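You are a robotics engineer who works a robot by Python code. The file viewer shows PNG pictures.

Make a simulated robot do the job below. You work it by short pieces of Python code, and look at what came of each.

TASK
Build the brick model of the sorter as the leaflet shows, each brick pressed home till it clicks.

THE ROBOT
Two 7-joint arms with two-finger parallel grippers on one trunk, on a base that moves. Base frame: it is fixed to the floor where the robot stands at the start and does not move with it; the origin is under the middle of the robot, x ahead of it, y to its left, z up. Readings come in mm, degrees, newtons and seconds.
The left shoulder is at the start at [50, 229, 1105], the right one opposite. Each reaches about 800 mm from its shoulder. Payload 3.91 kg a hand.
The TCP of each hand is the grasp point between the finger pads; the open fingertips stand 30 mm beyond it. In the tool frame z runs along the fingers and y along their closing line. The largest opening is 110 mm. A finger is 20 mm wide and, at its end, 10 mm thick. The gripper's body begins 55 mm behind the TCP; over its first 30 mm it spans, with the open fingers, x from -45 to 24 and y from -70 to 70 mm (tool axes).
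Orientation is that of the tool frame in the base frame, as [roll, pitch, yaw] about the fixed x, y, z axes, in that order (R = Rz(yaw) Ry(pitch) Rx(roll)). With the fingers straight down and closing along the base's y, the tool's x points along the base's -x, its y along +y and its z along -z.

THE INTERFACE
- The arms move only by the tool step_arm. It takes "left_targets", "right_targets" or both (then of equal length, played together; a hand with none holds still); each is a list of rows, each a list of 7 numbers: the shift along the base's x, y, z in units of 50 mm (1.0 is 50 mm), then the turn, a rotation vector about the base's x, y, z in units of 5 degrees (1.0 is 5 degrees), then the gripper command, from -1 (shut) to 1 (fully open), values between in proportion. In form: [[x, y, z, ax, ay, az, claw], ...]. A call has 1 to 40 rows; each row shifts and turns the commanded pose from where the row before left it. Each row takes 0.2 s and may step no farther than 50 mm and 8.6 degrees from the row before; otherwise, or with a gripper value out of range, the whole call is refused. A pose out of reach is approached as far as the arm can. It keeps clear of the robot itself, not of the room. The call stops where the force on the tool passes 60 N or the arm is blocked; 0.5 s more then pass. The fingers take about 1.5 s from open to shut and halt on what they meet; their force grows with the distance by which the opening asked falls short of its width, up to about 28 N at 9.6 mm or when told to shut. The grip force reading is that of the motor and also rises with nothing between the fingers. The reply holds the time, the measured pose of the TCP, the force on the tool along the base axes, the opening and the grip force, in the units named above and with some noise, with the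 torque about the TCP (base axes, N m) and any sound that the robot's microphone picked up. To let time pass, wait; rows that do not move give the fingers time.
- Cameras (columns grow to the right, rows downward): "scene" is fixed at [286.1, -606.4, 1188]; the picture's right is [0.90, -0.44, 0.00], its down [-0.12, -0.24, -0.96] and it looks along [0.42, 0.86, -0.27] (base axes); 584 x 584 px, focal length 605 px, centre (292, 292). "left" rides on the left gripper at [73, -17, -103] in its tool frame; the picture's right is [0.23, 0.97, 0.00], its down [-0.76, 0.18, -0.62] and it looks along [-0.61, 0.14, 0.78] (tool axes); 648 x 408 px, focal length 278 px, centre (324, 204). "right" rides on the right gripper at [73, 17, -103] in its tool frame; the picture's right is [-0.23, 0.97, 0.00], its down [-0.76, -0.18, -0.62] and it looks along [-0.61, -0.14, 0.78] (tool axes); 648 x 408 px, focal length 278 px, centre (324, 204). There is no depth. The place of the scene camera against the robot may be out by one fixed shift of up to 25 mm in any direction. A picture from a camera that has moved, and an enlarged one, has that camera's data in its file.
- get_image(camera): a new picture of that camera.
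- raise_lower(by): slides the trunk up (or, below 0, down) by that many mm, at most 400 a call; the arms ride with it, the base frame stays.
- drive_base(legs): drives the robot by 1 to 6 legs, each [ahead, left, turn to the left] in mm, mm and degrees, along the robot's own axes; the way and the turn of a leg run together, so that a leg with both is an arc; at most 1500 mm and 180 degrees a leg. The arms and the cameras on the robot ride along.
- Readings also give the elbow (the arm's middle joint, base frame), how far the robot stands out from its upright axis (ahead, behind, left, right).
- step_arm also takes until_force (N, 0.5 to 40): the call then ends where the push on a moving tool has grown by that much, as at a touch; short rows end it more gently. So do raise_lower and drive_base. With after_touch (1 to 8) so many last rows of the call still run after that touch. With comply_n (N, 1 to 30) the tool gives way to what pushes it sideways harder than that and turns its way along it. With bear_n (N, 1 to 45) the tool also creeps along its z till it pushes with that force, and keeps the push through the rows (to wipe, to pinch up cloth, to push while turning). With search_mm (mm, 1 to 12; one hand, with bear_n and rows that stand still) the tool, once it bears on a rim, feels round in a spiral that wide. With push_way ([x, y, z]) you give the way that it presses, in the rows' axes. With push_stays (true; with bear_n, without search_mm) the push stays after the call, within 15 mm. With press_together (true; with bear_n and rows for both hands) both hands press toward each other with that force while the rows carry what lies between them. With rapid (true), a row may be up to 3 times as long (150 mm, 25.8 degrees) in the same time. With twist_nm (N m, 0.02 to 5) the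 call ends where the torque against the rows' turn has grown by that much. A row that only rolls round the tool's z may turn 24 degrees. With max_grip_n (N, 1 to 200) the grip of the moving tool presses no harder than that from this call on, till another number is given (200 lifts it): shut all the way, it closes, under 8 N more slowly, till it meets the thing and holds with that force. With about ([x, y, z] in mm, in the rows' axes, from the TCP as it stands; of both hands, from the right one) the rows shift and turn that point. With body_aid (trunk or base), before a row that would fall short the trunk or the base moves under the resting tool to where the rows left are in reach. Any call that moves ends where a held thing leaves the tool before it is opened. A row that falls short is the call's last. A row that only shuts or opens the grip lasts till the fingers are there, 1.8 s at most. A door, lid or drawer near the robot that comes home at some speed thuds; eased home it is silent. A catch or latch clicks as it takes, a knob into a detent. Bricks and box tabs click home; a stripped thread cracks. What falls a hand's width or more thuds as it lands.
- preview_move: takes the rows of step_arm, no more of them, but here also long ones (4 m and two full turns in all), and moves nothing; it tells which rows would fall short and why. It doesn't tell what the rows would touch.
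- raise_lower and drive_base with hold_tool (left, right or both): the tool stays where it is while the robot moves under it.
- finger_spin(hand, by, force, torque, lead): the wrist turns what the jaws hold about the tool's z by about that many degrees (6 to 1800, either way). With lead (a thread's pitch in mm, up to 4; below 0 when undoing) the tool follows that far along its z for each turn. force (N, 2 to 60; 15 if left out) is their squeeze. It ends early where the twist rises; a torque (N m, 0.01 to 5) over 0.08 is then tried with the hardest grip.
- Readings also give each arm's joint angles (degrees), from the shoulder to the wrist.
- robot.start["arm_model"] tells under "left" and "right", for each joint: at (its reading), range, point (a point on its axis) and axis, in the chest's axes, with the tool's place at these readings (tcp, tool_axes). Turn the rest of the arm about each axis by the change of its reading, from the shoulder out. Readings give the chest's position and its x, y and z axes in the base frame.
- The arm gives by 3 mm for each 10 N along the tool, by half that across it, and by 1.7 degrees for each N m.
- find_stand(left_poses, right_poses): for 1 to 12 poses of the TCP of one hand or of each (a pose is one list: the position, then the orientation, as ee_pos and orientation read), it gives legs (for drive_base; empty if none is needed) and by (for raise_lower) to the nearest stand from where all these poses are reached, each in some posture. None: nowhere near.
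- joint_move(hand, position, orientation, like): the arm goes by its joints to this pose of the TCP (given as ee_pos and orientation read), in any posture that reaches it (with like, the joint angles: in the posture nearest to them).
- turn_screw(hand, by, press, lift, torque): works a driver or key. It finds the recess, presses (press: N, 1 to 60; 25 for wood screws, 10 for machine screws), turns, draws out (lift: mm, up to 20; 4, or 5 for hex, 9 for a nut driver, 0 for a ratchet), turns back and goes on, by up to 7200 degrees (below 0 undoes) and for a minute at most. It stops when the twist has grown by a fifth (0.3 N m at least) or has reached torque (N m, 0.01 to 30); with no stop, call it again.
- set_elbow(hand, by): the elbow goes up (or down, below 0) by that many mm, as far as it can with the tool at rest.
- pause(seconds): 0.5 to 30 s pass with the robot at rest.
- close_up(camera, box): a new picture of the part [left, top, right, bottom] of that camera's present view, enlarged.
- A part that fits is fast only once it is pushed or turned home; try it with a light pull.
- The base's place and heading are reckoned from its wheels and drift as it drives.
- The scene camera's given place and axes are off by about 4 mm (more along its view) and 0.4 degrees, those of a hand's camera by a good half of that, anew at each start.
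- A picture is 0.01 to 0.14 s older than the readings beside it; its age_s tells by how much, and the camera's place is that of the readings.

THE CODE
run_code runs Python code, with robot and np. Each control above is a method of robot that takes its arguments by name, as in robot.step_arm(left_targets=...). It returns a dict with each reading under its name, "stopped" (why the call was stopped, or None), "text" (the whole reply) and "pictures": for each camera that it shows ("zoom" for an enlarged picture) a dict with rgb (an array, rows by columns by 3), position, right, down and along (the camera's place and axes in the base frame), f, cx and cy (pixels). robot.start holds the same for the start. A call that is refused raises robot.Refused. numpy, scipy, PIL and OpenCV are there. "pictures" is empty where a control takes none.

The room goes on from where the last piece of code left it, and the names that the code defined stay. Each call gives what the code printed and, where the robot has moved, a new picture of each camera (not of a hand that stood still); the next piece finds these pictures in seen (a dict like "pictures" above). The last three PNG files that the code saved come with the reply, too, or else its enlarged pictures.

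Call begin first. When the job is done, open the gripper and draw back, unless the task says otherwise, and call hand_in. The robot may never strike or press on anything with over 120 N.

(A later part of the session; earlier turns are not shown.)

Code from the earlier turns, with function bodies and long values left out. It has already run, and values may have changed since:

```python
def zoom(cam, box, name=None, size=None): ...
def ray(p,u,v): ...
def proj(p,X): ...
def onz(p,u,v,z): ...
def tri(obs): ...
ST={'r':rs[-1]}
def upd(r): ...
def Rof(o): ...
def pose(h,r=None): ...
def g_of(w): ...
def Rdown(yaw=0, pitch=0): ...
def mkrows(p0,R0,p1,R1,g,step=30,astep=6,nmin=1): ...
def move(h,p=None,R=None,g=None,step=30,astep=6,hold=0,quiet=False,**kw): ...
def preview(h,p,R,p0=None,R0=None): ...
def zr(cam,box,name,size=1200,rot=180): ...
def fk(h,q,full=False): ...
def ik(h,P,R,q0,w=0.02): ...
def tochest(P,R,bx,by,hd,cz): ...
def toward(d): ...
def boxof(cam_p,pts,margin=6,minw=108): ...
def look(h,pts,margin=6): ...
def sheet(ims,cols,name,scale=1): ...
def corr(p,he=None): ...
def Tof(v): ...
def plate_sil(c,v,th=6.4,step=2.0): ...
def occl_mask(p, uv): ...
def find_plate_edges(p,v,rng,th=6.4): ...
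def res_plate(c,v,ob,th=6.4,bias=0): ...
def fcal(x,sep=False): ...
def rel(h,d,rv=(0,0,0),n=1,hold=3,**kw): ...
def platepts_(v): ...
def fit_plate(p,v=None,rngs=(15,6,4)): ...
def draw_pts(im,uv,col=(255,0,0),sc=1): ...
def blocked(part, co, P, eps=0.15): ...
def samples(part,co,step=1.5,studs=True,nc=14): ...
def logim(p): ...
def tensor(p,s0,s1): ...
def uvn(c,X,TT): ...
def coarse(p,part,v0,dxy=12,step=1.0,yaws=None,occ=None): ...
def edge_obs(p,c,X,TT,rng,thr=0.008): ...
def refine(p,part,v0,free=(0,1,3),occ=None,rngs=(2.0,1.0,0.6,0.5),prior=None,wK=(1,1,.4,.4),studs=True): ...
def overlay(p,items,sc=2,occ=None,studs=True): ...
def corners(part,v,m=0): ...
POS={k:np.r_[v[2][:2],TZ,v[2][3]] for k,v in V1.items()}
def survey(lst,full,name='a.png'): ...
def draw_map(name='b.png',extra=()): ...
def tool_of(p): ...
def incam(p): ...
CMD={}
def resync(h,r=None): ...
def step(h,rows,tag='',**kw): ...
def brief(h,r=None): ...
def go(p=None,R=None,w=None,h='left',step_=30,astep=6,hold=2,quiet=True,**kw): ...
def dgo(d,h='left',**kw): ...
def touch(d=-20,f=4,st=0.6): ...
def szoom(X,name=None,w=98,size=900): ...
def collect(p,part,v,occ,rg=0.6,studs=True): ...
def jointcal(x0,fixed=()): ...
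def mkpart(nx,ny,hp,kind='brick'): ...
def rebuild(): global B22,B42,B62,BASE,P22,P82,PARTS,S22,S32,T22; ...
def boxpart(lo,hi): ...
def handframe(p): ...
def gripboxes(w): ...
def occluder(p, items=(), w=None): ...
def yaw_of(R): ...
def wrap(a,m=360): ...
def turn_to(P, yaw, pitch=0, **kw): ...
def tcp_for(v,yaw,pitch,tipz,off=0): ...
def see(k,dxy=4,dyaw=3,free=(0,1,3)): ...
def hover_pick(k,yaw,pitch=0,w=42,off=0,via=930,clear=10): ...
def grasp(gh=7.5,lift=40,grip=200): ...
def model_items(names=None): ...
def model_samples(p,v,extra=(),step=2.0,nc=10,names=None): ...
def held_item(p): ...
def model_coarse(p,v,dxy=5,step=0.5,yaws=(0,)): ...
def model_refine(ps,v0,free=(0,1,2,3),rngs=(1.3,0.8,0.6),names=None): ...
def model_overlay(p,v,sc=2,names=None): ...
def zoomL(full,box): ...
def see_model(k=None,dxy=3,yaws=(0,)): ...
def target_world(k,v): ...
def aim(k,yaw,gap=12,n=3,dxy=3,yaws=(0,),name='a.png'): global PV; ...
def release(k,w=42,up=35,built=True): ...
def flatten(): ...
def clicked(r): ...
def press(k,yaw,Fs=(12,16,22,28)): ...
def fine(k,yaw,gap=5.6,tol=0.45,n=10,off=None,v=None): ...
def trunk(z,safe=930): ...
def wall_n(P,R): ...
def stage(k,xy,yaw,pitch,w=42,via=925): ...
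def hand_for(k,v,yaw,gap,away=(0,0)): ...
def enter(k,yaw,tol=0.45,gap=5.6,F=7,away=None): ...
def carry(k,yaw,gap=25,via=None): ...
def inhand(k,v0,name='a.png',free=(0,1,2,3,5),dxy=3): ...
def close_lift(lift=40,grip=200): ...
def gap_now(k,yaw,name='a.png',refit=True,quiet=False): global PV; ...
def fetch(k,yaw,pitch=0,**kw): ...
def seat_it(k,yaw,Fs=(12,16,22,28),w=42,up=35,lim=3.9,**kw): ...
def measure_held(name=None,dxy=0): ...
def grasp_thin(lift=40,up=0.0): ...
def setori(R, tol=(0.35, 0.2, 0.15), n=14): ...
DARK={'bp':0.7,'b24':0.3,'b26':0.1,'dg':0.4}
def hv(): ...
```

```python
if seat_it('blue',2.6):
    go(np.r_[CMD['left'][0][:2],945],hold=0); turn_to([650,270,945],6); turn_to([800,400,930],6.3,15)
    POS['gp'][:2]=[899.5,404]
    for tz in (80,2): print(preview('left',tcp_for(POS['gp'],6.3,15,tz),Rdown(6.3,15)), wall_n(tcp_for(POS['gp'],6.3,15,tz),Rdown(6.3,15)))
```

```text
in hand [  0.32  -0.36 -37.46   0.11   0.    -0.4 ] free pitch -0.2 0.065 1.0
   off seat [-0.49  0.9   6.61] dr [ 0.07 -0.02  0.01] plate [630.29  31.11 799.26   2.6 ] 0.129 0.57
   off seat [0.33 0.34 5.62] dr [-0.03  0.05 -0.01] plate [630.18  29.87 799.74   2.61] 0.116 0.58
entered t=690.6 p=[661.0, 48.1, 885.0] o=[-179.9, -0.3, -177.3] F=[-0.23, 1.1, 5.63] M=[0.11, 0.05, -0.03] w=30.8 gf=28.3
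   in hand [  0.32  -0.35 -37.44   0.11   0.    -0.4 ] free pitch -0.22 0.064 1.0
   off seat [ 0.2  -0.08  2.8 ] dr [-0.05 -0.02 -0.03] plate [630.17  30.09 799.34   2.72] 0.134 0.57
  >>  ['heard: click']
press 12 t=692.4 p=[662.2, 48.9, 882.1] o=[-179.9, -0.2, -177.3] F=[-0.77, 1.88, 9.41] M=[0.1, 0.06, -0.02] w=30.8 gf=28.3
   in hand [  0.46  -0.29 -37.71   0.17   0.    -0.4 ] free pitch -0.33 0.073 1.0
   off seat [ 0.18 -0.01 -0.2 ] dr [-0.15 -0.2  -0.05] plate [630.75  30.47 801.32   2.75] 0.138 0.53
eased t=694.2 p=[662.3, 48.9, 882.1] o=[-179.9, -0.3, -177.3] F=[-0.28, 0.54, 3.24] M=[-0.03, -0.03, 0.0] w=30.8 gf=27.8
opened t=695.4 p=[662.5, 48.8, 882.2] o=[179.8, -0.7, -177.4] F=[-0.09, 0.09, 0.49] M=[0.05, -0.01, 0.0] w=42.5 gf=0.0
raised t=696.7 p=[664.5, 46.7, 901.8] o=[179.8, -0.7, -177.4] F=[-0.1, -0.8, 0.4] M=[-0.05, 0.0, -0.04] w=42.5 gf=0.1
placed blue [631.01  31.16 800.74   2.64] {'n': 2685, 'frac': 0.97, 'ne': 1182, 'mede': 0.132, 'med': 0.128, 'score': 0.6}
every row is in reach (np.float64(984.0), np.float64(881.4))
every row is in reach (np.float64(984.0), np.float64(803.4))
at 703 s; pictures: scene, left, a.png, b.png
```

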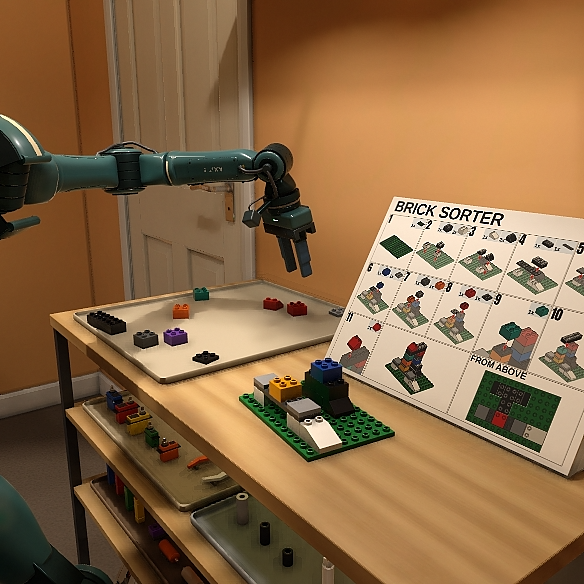

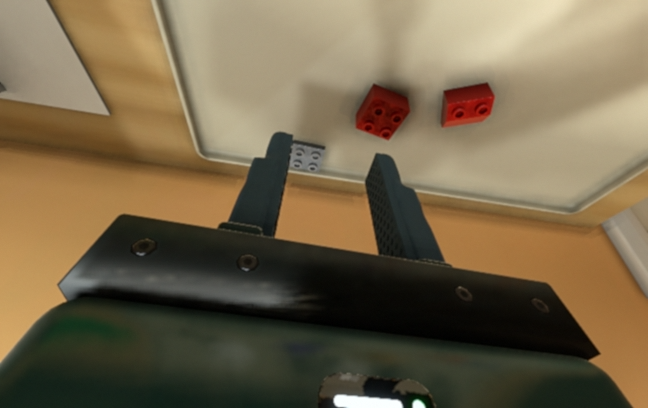

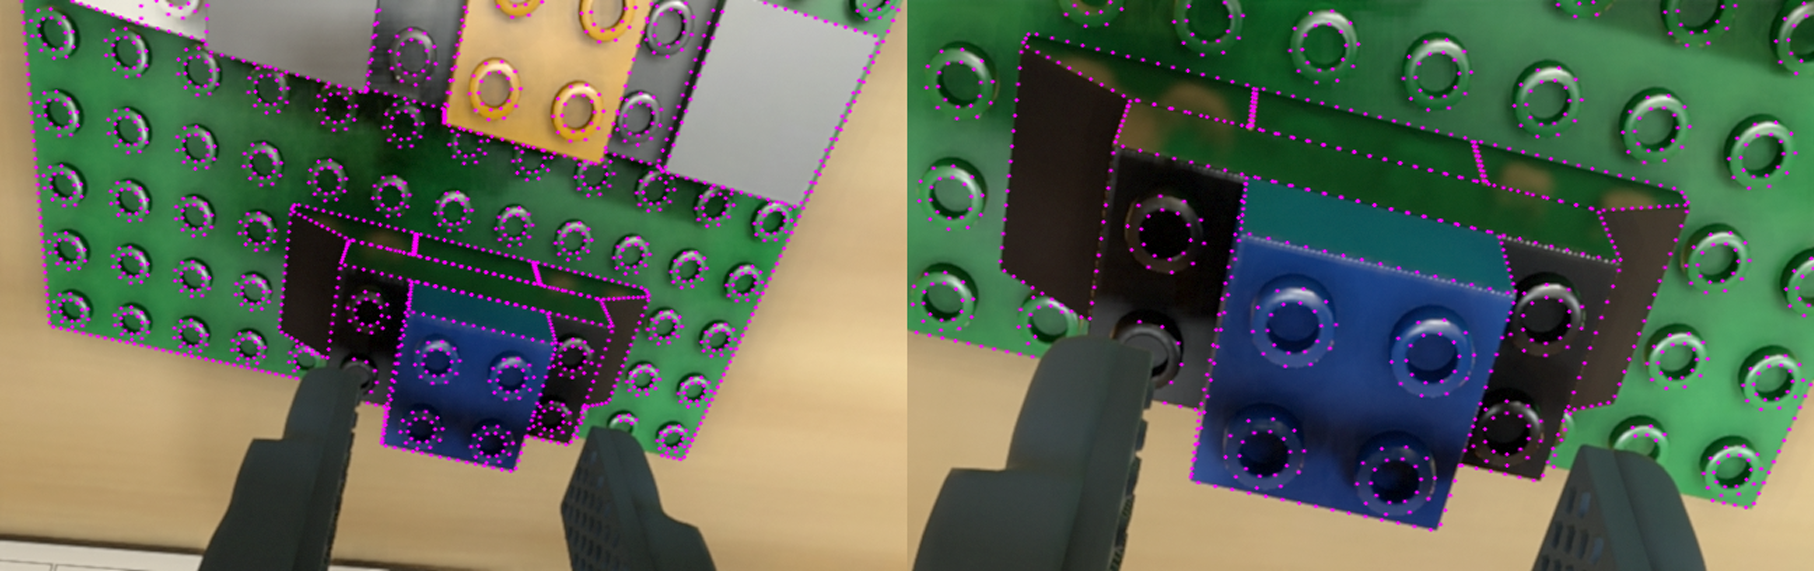

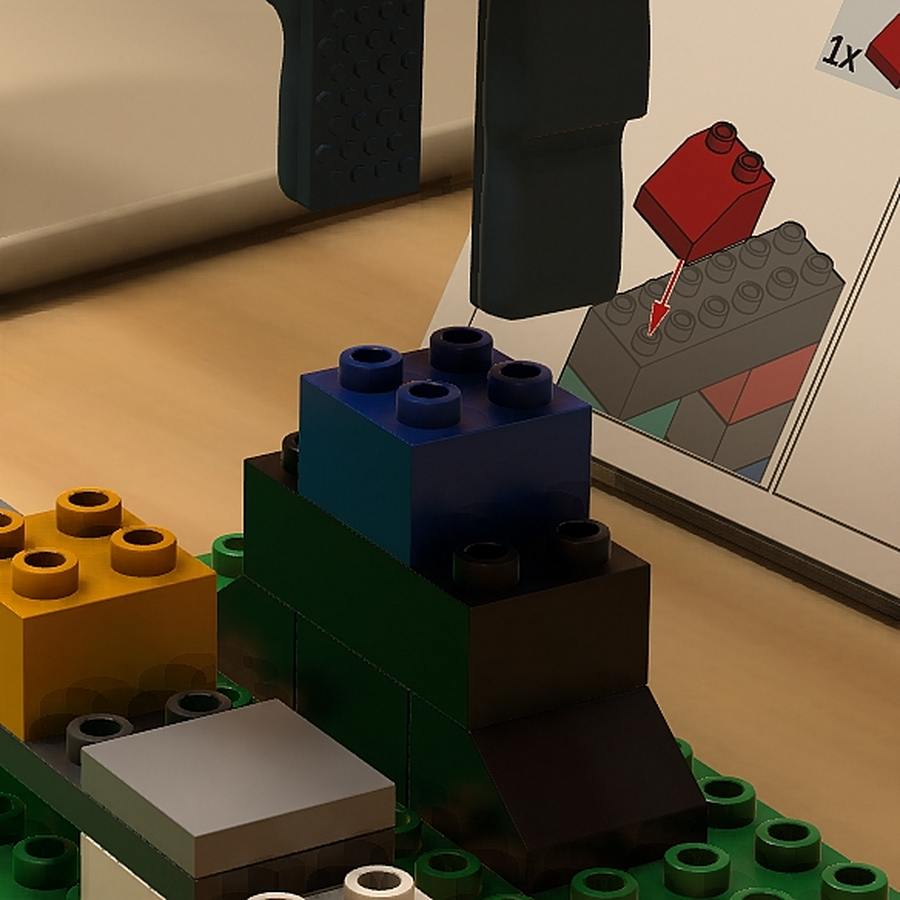

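```python
go(tcp_for(POS['gp'],6.3,15,45),Rdown(6.3,15),step_=10,until_force=6,quiet=False)
hover_pick('gp',6.3,15)
```

```text
t=707.5 p=[891.0, 404.4, 880.1] o=[179.9, 14.7, -173.8] F=[0.06, 0.16, 0.42] M=[-0.04, -0.02, 0.01] w=42.5 gf=0.0
gp seen [900.95 404.63 804.     6.2 ] {'n': 233, 'frac': 1.0, 'med': 0.122, 'score': 0.59} d [ 0.71  0.11 -1.46] dyaw -0.41
t=708.3 p=[892.2, 404.8, 857.2] o=[-179.8, 15.2, -173.3] F=[0.03, 0.05, -0.52] M=[-0.01, 0.0, -0.04] w=42.5 gf=0.0 [71.9, 64.0, -73.4, 55.4, -104.9, 73.0, -145.5]
at 708 s; pictures: scene, left, a.png
```

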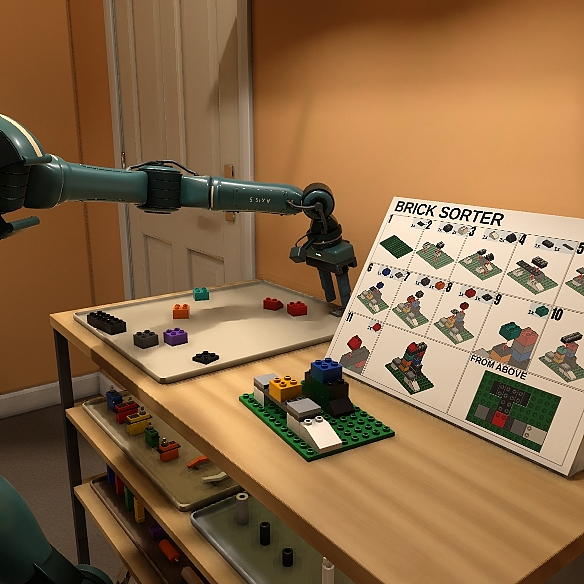

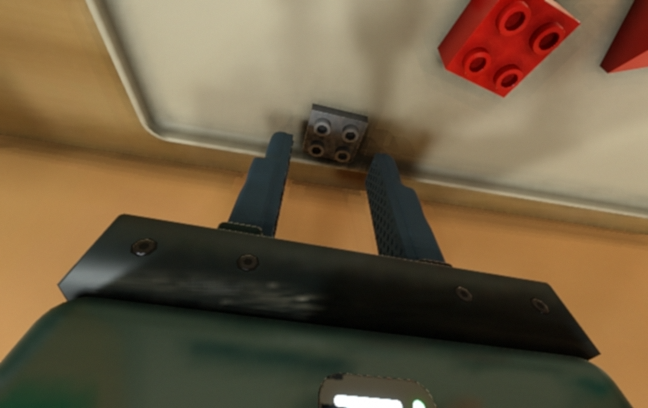

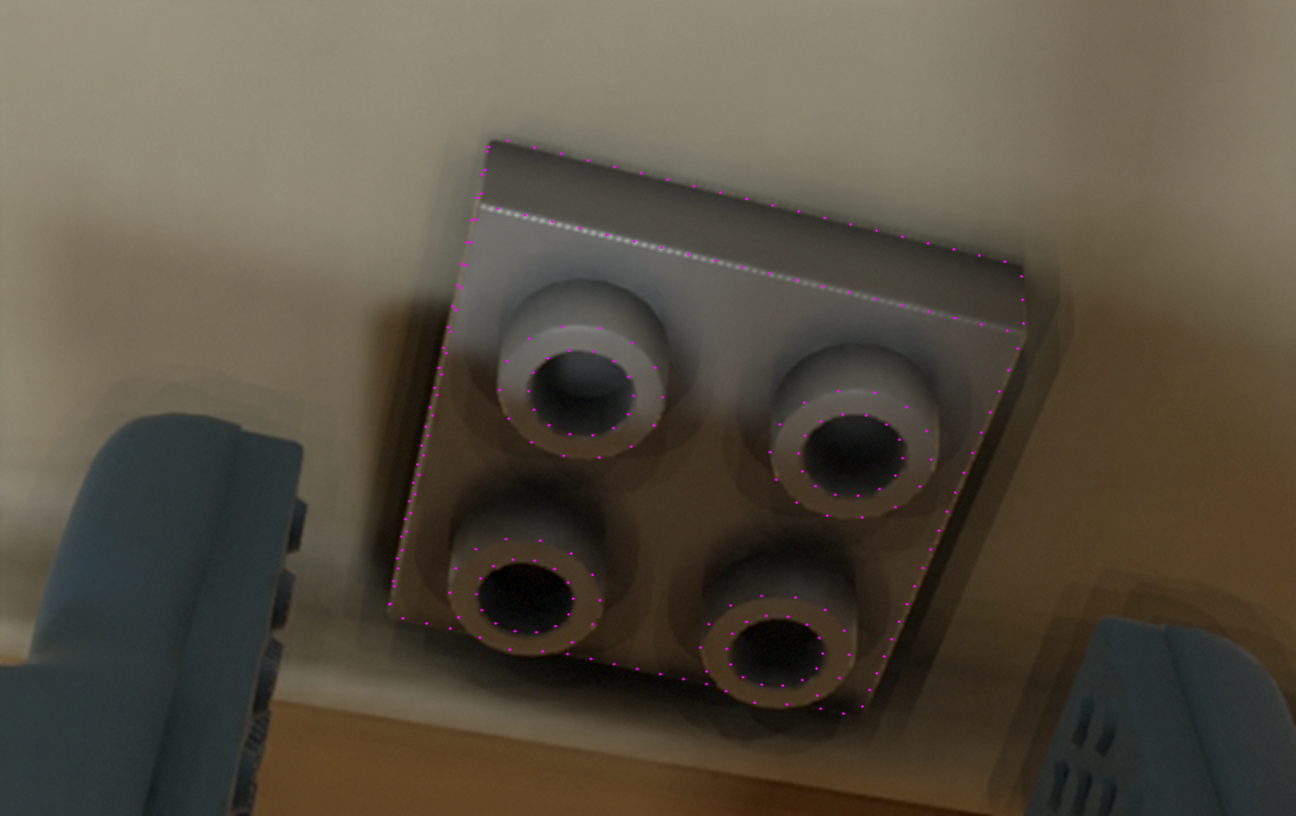

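```python
grasp_thin()
stage('gp',[670,380],10,15,via=905)
hover_pick('gp',10,0)
grasp_thin(up=0.8)
carry('gp',2.6,gap=25)
d,dr=aim('gp',2.6,gap=11,n=3,dxy=6,yaws=(-1,-.5,0,.5,1),name='b.png')
```

```text
>>  ["stopped in row 14 (left hand): the force on the tool changed by as much as was asked; the commanded pose now lies on the row's line, as far along as the tool got"]
t=713.7 p=[892.0, 404.7, 835.8] o=[179.9, 14.7, -173.9] F=[-0.1, 0.2, 0.8] M=[0.0, 0.04, 0.0] w=42.5 gf=0.1 STOP:stopped in row 14 (left hand): the force on the tool changed by as much as was asked; the commanded pose now lies on the row's line, as far along as the tool got
floor at tip z 804.2
closed t=715.0 p=[892.0, 404.7, 835.8] o=[179.9, 14.7, -173.9] F=[-0.17, 0.19, -0.03] M=[-0.02, 0.01, 0.03] w=30.9 gf=27.6
lifted t=717.1 p=[891.0, 403.2, 874.5] o=[179.8, 14.7, -173.9] F=[-0.03, 0.32, -0.23] M=[0.04, -0.01, 0.01] w=30.9 gf=27.9 expected [  0.53   0.   -33.01   0.     0.    14.7 ]
   in hand [ -0.18  -0.38 -32.55   0.2    0.    14.7 ] free pitch 15.45 0.067 1.0
  >>  ["stopped in row 13 (left hand): the force on the tool changed by as much as was asked; the commanded pose now lies on the row's line, as far along as the tool got"]
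t=724.5 p=[661.2, 378.1, 835.8] o=[-179.9, 14.8, -170.3] F=[-0.2, 0.1, 0.4] M=[0.03, -0.02, -0.03] w=30.9 gf=28.3 STOP:stopped in row 13 (left hand): the force on the tool changed by as much as was asked; the commanded pose now lies on the row's line, as far along as the tool got
set down at [661.2, 378.1, 835.8] expected z 835.5
opened t=725.6 p=[661.8, 378.8, 836.2] o=[-179.9, 14.8, -170.0] F=[-0.01, 0.08, -0.13] M=[-0.03, -0.01, -0.02] w=41.7 gf=0.1
gp seen [670.32 379.15 804.     9.9 ] {'n': 241, 'frac': 1.0, 'med': 0.049, 'score': 0.6} d [ 0.97 -2.14  1.3 ] dyaw -0.12
gp seen [670.4  379.46 804.     9.95] {'n': 241, 'frac': 1.0, 'med': 0.04, 'score': 0.62} d [ 0.39 -0.91  0.5 ] dyaw -0.2
gp seen [670.48 379.55 804.     9.94] {'n': 241, 'frac': 1.0, 'med': 0.043, 'score': 0.66} d [ 0.47 -0.79  0.52] dyaw -0.19
t=731.6 p=[669.3, 379.4, 853.9] o=[-179.7, -0.2, -170.0] F=[0.18, -0.32, -0.25] M=[0.01, -0.01, 0.0] w=41.7 gf=0.0 [62.6, 88.4, -73.7, 109.0, -94.1, 79.5, -113.3]
  >>  ["stopped in row 13 (left hand): the force on the tool changed by as much as was asked; the commanded pose now lies on the row's line, as far along as the tool got"]
t=736.9 p=[669.5, 379.4, 833.1] o=[179.8, 0.2, -169.9] F=[-0.6, -0.2, 0.8] M=[-0.02, 0.0, 0.0] w=41.7 gf=0.0 STOP:stopped in row 13 (left hand): the force on the tool changed by as much as was asked; the commanded pose now lies on the row's line, as far along as the tool got
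floor at tip z 803.1
closed t=738.9 p=[671.5, 377.7, 834.7] o=[179.8, 0.2, -170.0] F=[0.05, -0.06, -0.21] M=[0.01, 0.01, -0.01] w=30.8 gf=27.8
lifted t=740.9 p=[669.4, 376.8, 874.4] o=[179.7, 0.2, -170.0] F=[-0.01, 0.15, -0.26] M=[0.01, 0.0, -0.03] w=30.8 gf=27.8 expected [ -0.79   0.   -30.7    0.     0.     0.2 ]
   in hand [  0.77  -0.26 -31.45   0.33   0.     0.2 ] free pitch -0.28 0.075 0.99
carried t=745.5 p=[597.1, 45.5, 907.8] o=[180.0, -0.2, -177.2] F=[0.03, -0.46, -0.22] M=[-0.01, -0.02, 0.03] w=30.8 gf=28.0 [76.3, 31.5, -72.5, 91.0, -101.4, 100.3, -84.8]
plate [631.78  30.55 800.22   2.68] {'n': 2493, 'frac': 0.97, 'ne': 1462, 'mede': 0.089, 'med': 0.11, 'score': 0.66} d [  0.22   0.05 -13.71] dr [ 0.02 -0.4  -0.45]
plate [631.56  30.1  800.78   2.76] {'n': 2329, 'frac': 0.96, 'ne': 1436, 'mede': 0.087, 'med': 0.11, 'score': 0.64} d [ 0.04 -0.91  0.35] dr [0.3  0.01 0.23]
plate [630.05  29.92 800.55   2.65] {'n': 2269, 'frac': 0.96, 'ne': 1387, 'mede': 0.09, 'med': 0.111, 'score': 0.64} d [ 0.67  0.45 -0.88] dr [-0.31  0.19  0.12]
at 747 s; pictures: scene, left, a.png, b.png
```

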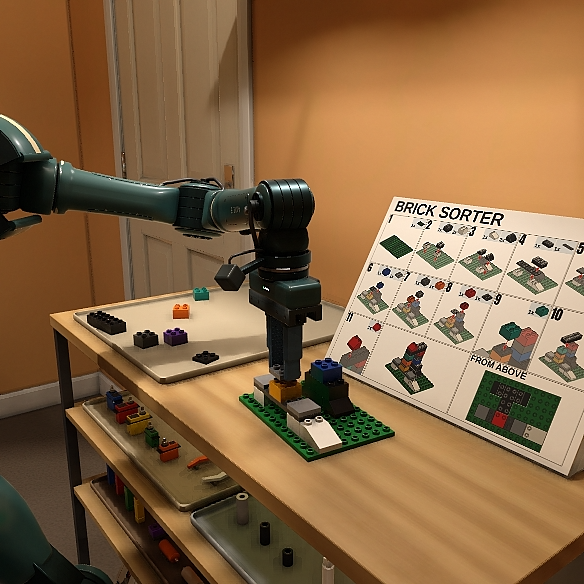

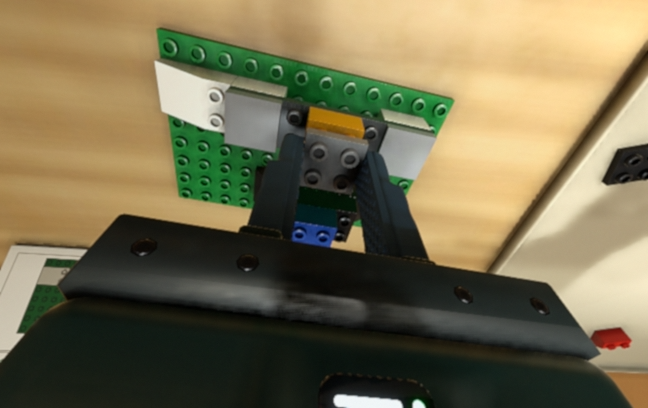

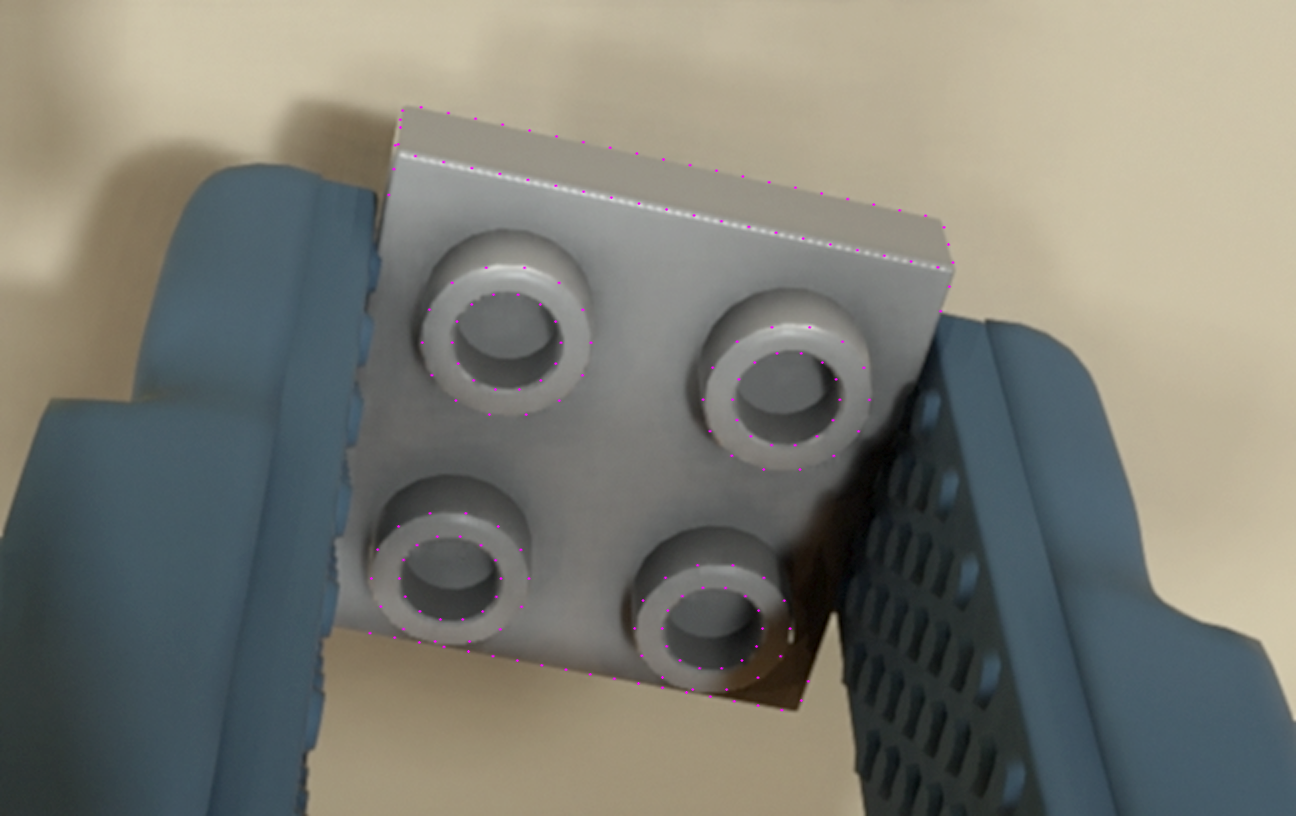

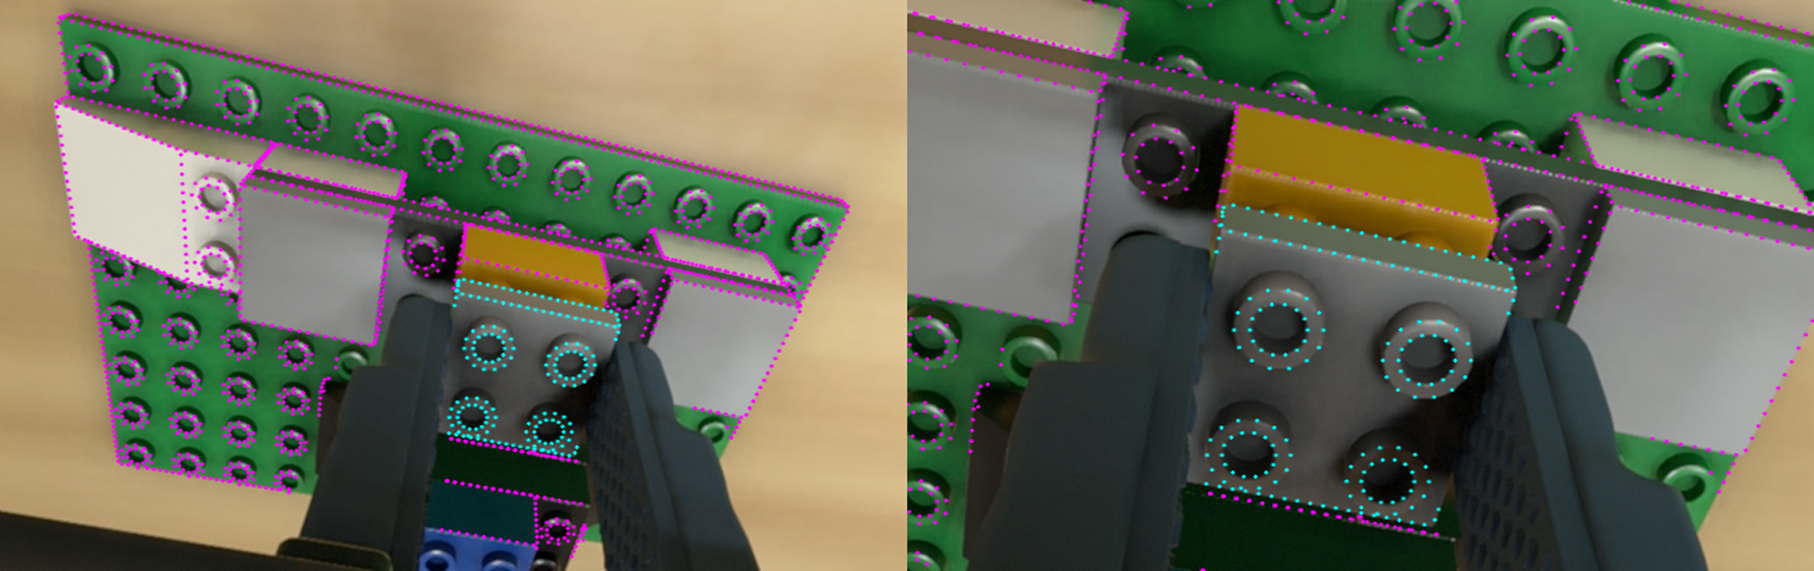

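```python
setori(ST['aimR'],(0.4,0.35,0.35))
seat_it('gp',2.7)
```

```text
ori 0 [-0.3   0.2   0.12]
   in hand [  0.47  -0.29 -30.83   0.38   0.     0.2 ] free pitch -0.35 0.05 1.0
   off seat [-0.59 -0.26  5.42] dr [ 0.28 -0.2  -0.19] plate [631.85  30.33 800.31   2.66] 0.091 0.63
   off seat [-0.58 -0.25  5.55] dr [ 0.27 -0.19 -0.18] plate [631.83  30.3  800.38   2.66] 0.089 0.65
   off seat [ 0.29 -0.81  6.57] dr [ 0.33 -0.21 -0.17] plate [631.55  31.51 799.2    2.72] 0.099 0.63
   off seat [ 0.25 -0.77  5.47] dr [ 0.27 -0.23 -0.19] plate [631.56  30.31 800.3    2.72] 0.095 0.64
   off seat [-0.18  0.51  5.55] dr [ 0.41 -0.17 -0.15] plate [630.68  31.34 800.09   2.74] 0.097 0.64
entered t=753.9 p=[597.0, 46.1, 885.9] o=[179.8, 0.5, -177.8] F=[-0.66, 0.95, 5.82] M=[0.03, 0.03, 0.05] w=30.8 gf=28.1
   in hand [  0.46  -0.28 -30.82   0.36   0.     0.2 ] free pitch -0.37 0.053 1.0
   off seat [ 0.1  -0.01  2.54] dr [ 0.23 -0.25 -0.05] plate [629.56  30.78 799.95   2.58] 0.093 0.63
  >>  ['heard: click']
press 12 t=755.8 p=[598.0, 46.5, 882.0] o=[179.8, 0.4, -177.7] F=[-0.98, 2.17, 9.82] M=[0.05, 0.07, 0.01] w=30.8 gf=28.1
   in hand [  0.58  -0.24 -30.99   0.33   0.     0.2 ] free pitch -0.57 0.081 1.0
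   off seat [ 0.16 -0.04 -0.32] dr [0.23 0.05 0.  ] plate [630.87  30.99 800.12   2.64] 0.088 0.65
eased t=757.5 p=[598.1, 46.4, 882.0] o=[179.7, 0.3, -177.7] F=[-0.02, 0.52, 3.07] M=[-0.02, 0.02, -0.01] w=30.8 gf=27.8
opened t=758.7 p=[597.5, 45.3, 881.2] o=[179.7, 0.3, -177.7] F=[-0.05, -0.08, 0.55] M=[0.0, -0.03, 0.01] w=42.0 gf=0.1
raised t=759.8 p=[597.9, 46.0, 901.7] o=[179.7, 0.3, -177.7] F=[0.1, 0.5, -0.2] M=[0.03, 0.0, 0.0] w=42.0 gf=0.1
placed gp [631.6   30.83 800.14   2.62] {'n': 3239, 'frac': 0.98, 'ne': 2015, 'mede': 0.115, 'med': 0.123, 'score': 0.62}
at 761 s; pictures: scene, left, a.png, b.png
```

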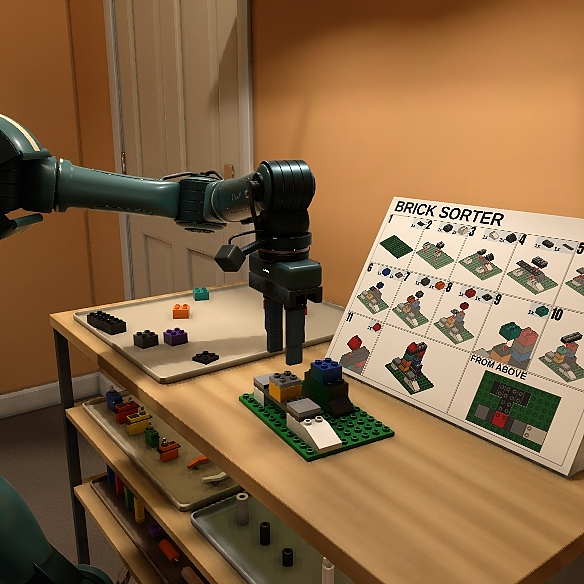

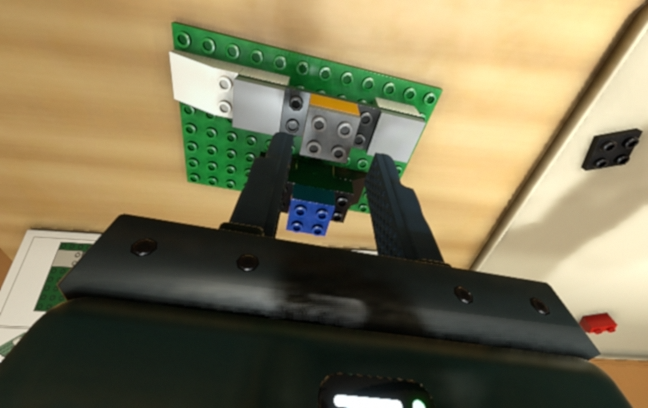

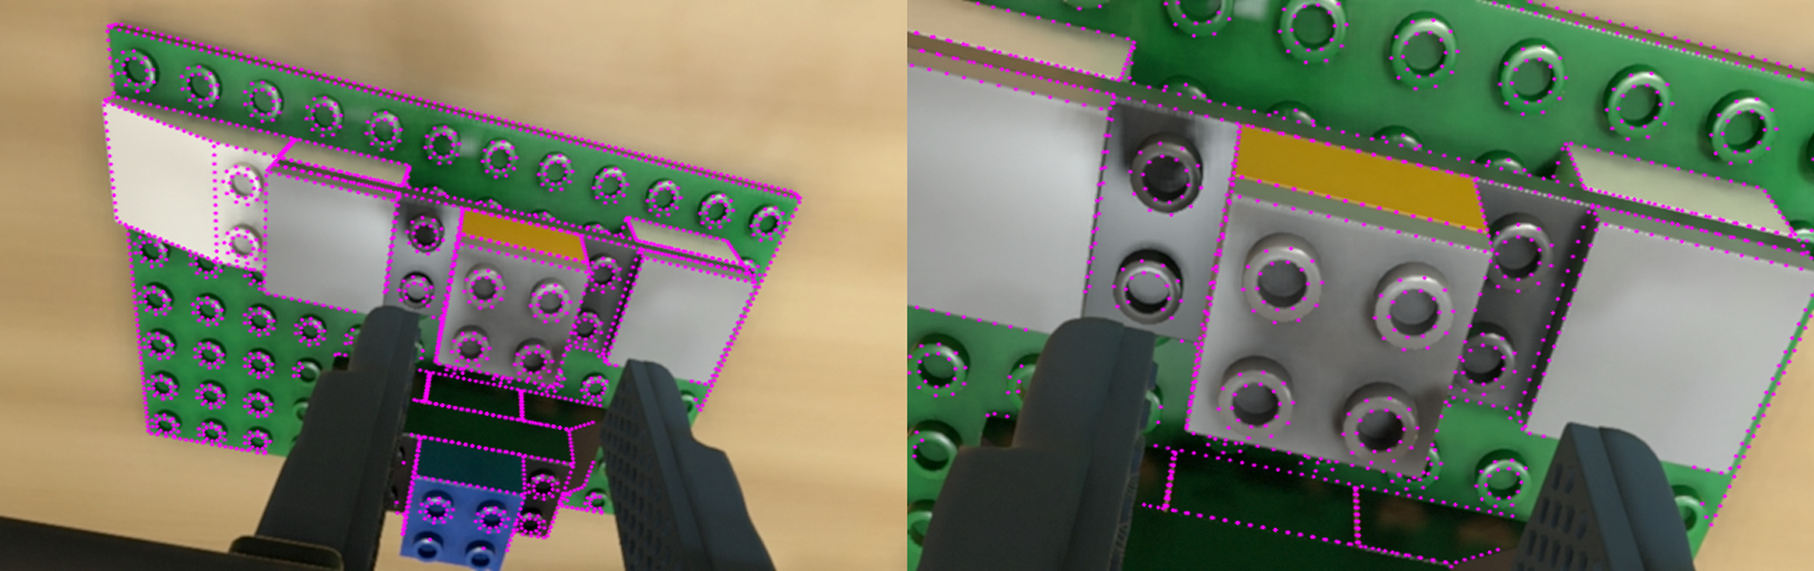

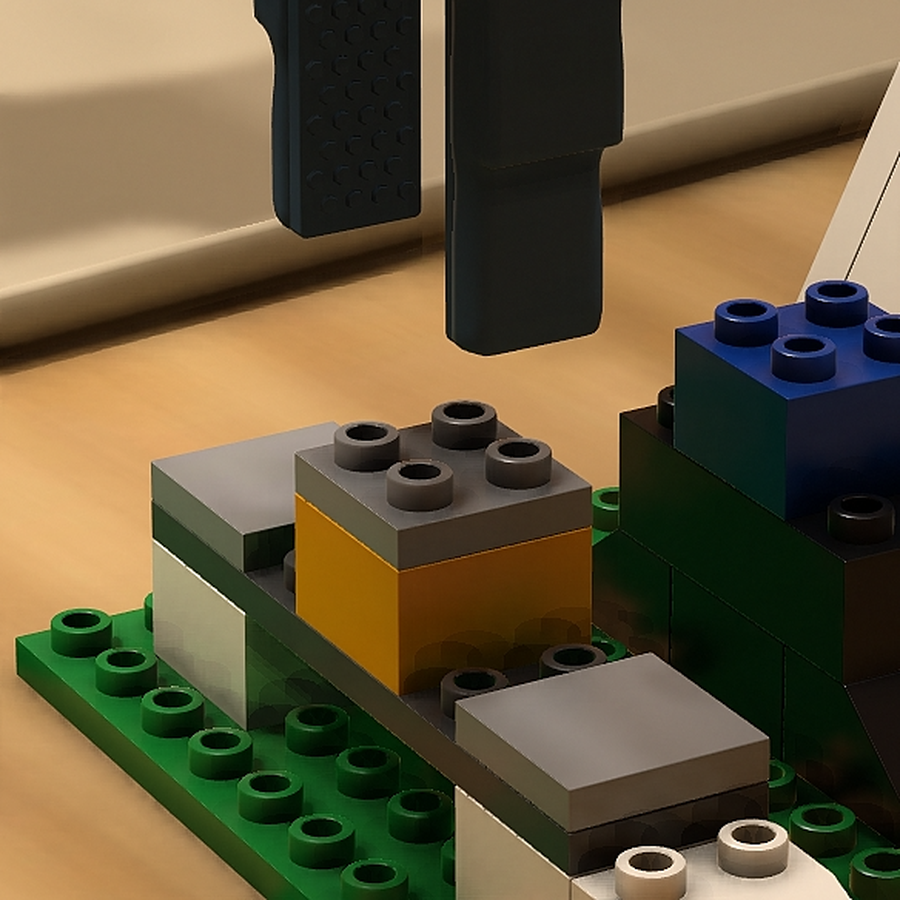

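```python
p0=CMD['left'][0]; go([p0[0],p0[1],950],hold=0)
turn_to([600,270,950],10)
trunk(1255)
P=tcp_for(POS['dg'],17.8,0,34,0)
print(P, CMD['left'][0])
```

```text
trunk [114.4, 224.3, 1250.5] None [599.8, 268.0, 1095.7]
[498.994 402.075 868.   ] [ 599.8  268.  1095.7]
at 766 s; pictures: scene, right, left
```

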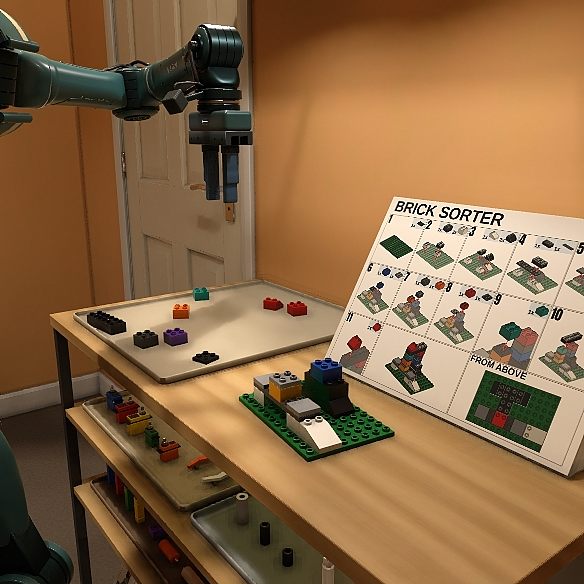

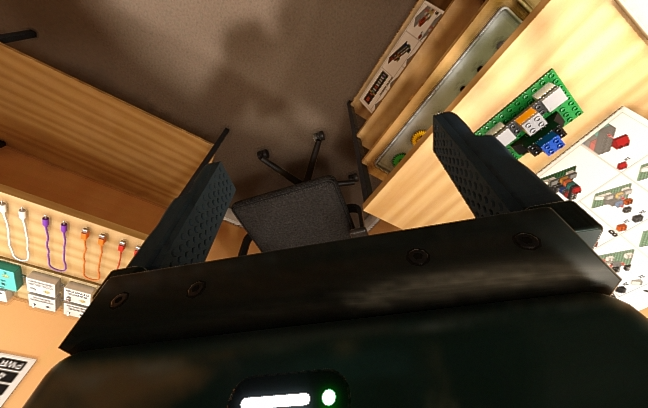

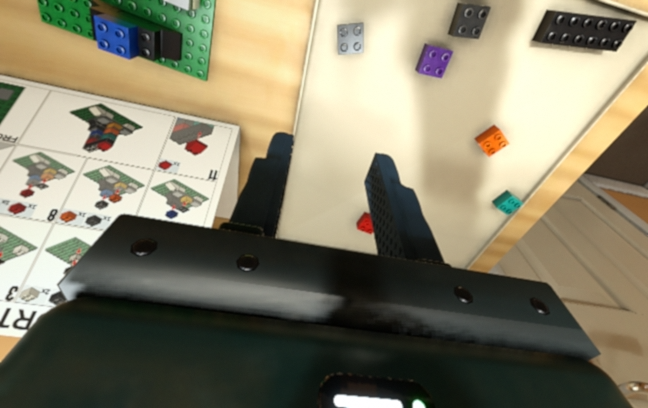

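```python
turn_to([540,380,960],17.8)
hover_pick('dg',17.8)
```

```text
dg seen [498.99 402.07 804.    17.84] {'n': 267, 'frac': 1.0, 'med': 0.072, 'score': 0.65} d [ 1.27 -2.65 -1.77] dyaw 0.13
dg seen [498.96 401.   804.    17.8 ] {'n': 266, 'frac': 0.99, 'med': 0.075, 'score': 0.65} d [-0.33 -0.12 -0.11] dyaw 0.07
t=771.1 p=[500.3, 401.7, 869.2] o=[-179.9, 0.1, -162.3] F=[0.0, 0.49, -0.39] M=[0.01, -0.01, -0.04] w=42.0 gf=0.1 [44.9, 93.3, -95.4, 131.7, -127.2, 53.0, -75.5]
at 771 s; pictures: scene, left, a.png
```

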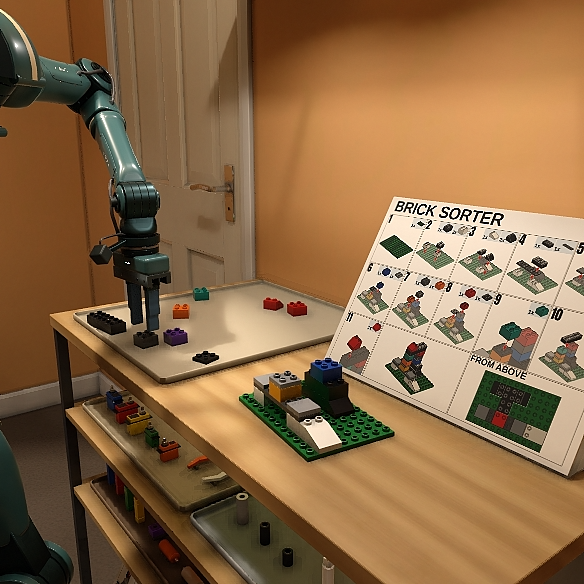

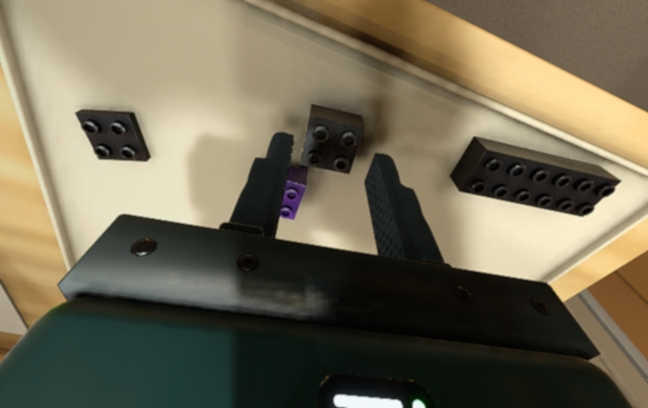

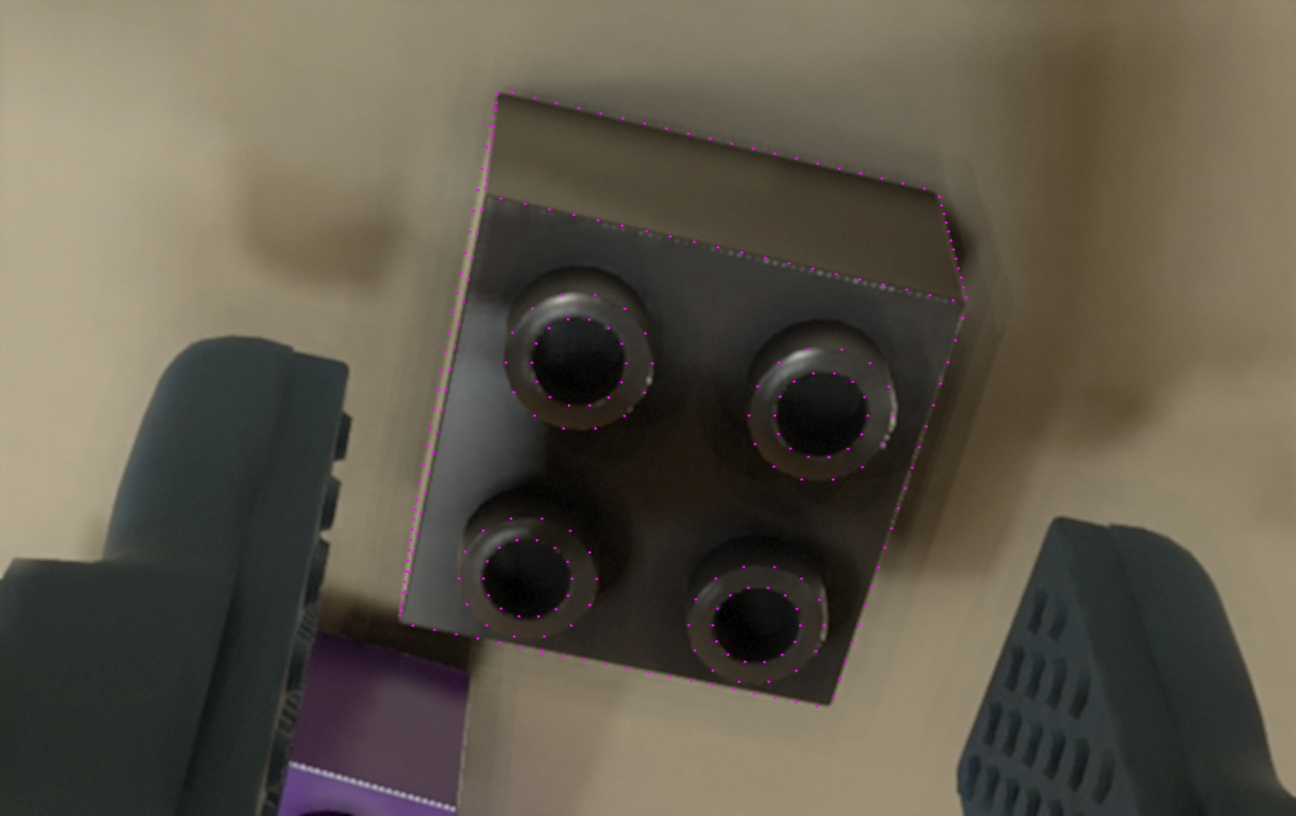

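```python
grasp(8.5)
carry('dg',2.6,gap=25)
aim('dg',2.6,gap=11,n=3,dxy=6,yaws=(-1,-.5,0,.5,1),name='b.png')
```

```text
closed t=774.5 p=[499.2, 401.2, 843.7] o=[179.8, -0.2, -162.1] F=[-0.14, 0.06, 0.25] M=[-0.01, 0.01, -0.01] w=30.6 gf=28.0
lifted t=776.5 p=[500.2, 402.4, 882.8] o=[179.8, -0.1, -162.1] F=[0.0, 0.39, 0.13] M=[-0.02, 0.01, 0.02] w=30.6 gf=27.8 expected [ -0.15   0.   -39.7    0.     0.    -0.2 ]
   in hand [ -0.99  -0.2  -39.17   0.18   0.    -0.2 ] free pitch -0.67 0.076 1.0
carried t=781.6 p=[663.5, 49.4, 927.6] o=[180.0, -0.6, -177.8] F=[-0.11, -0.03, -0.07] M=[-0.01, 0.02, 0.0] w=30.6 gf=27.8 [71.0, 29.2, -82.9, 70.7, -104.4, 82.6, -100.6]
plate [630.75  31.9  800.48   2.5 ] {'n': 2448, 'frac': 0.96, 'ne': 1087, 'mede': 0.131, 'med': 0.127, 'score': 0.58} d [ -1.53   0.15 -13.07] dr [ 0.02 -0.4   0.12]
plate [630.35  31.37 799.81   2.7 ] {'n': 2311, 'frac': 0.96, 'ne': 1064, 'mede': 0.14, 'med': 0.132, 'score': 0.58} d [ 0.4  -0.04  0.14] dr [-0.41  0.28 -0.18]
plate [629.97  30.36 799.84   2.66] {'n': 2321, 'frac': 0.97, 'ne': 1048, 'mede': 0.143, 'med': 0.133, 'score': 0.59} d [-0.29  1.07 -0.61] dr [0.2  0.11 0.28]
at 783 s; pictures: scene, left, a.png, b.png
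```

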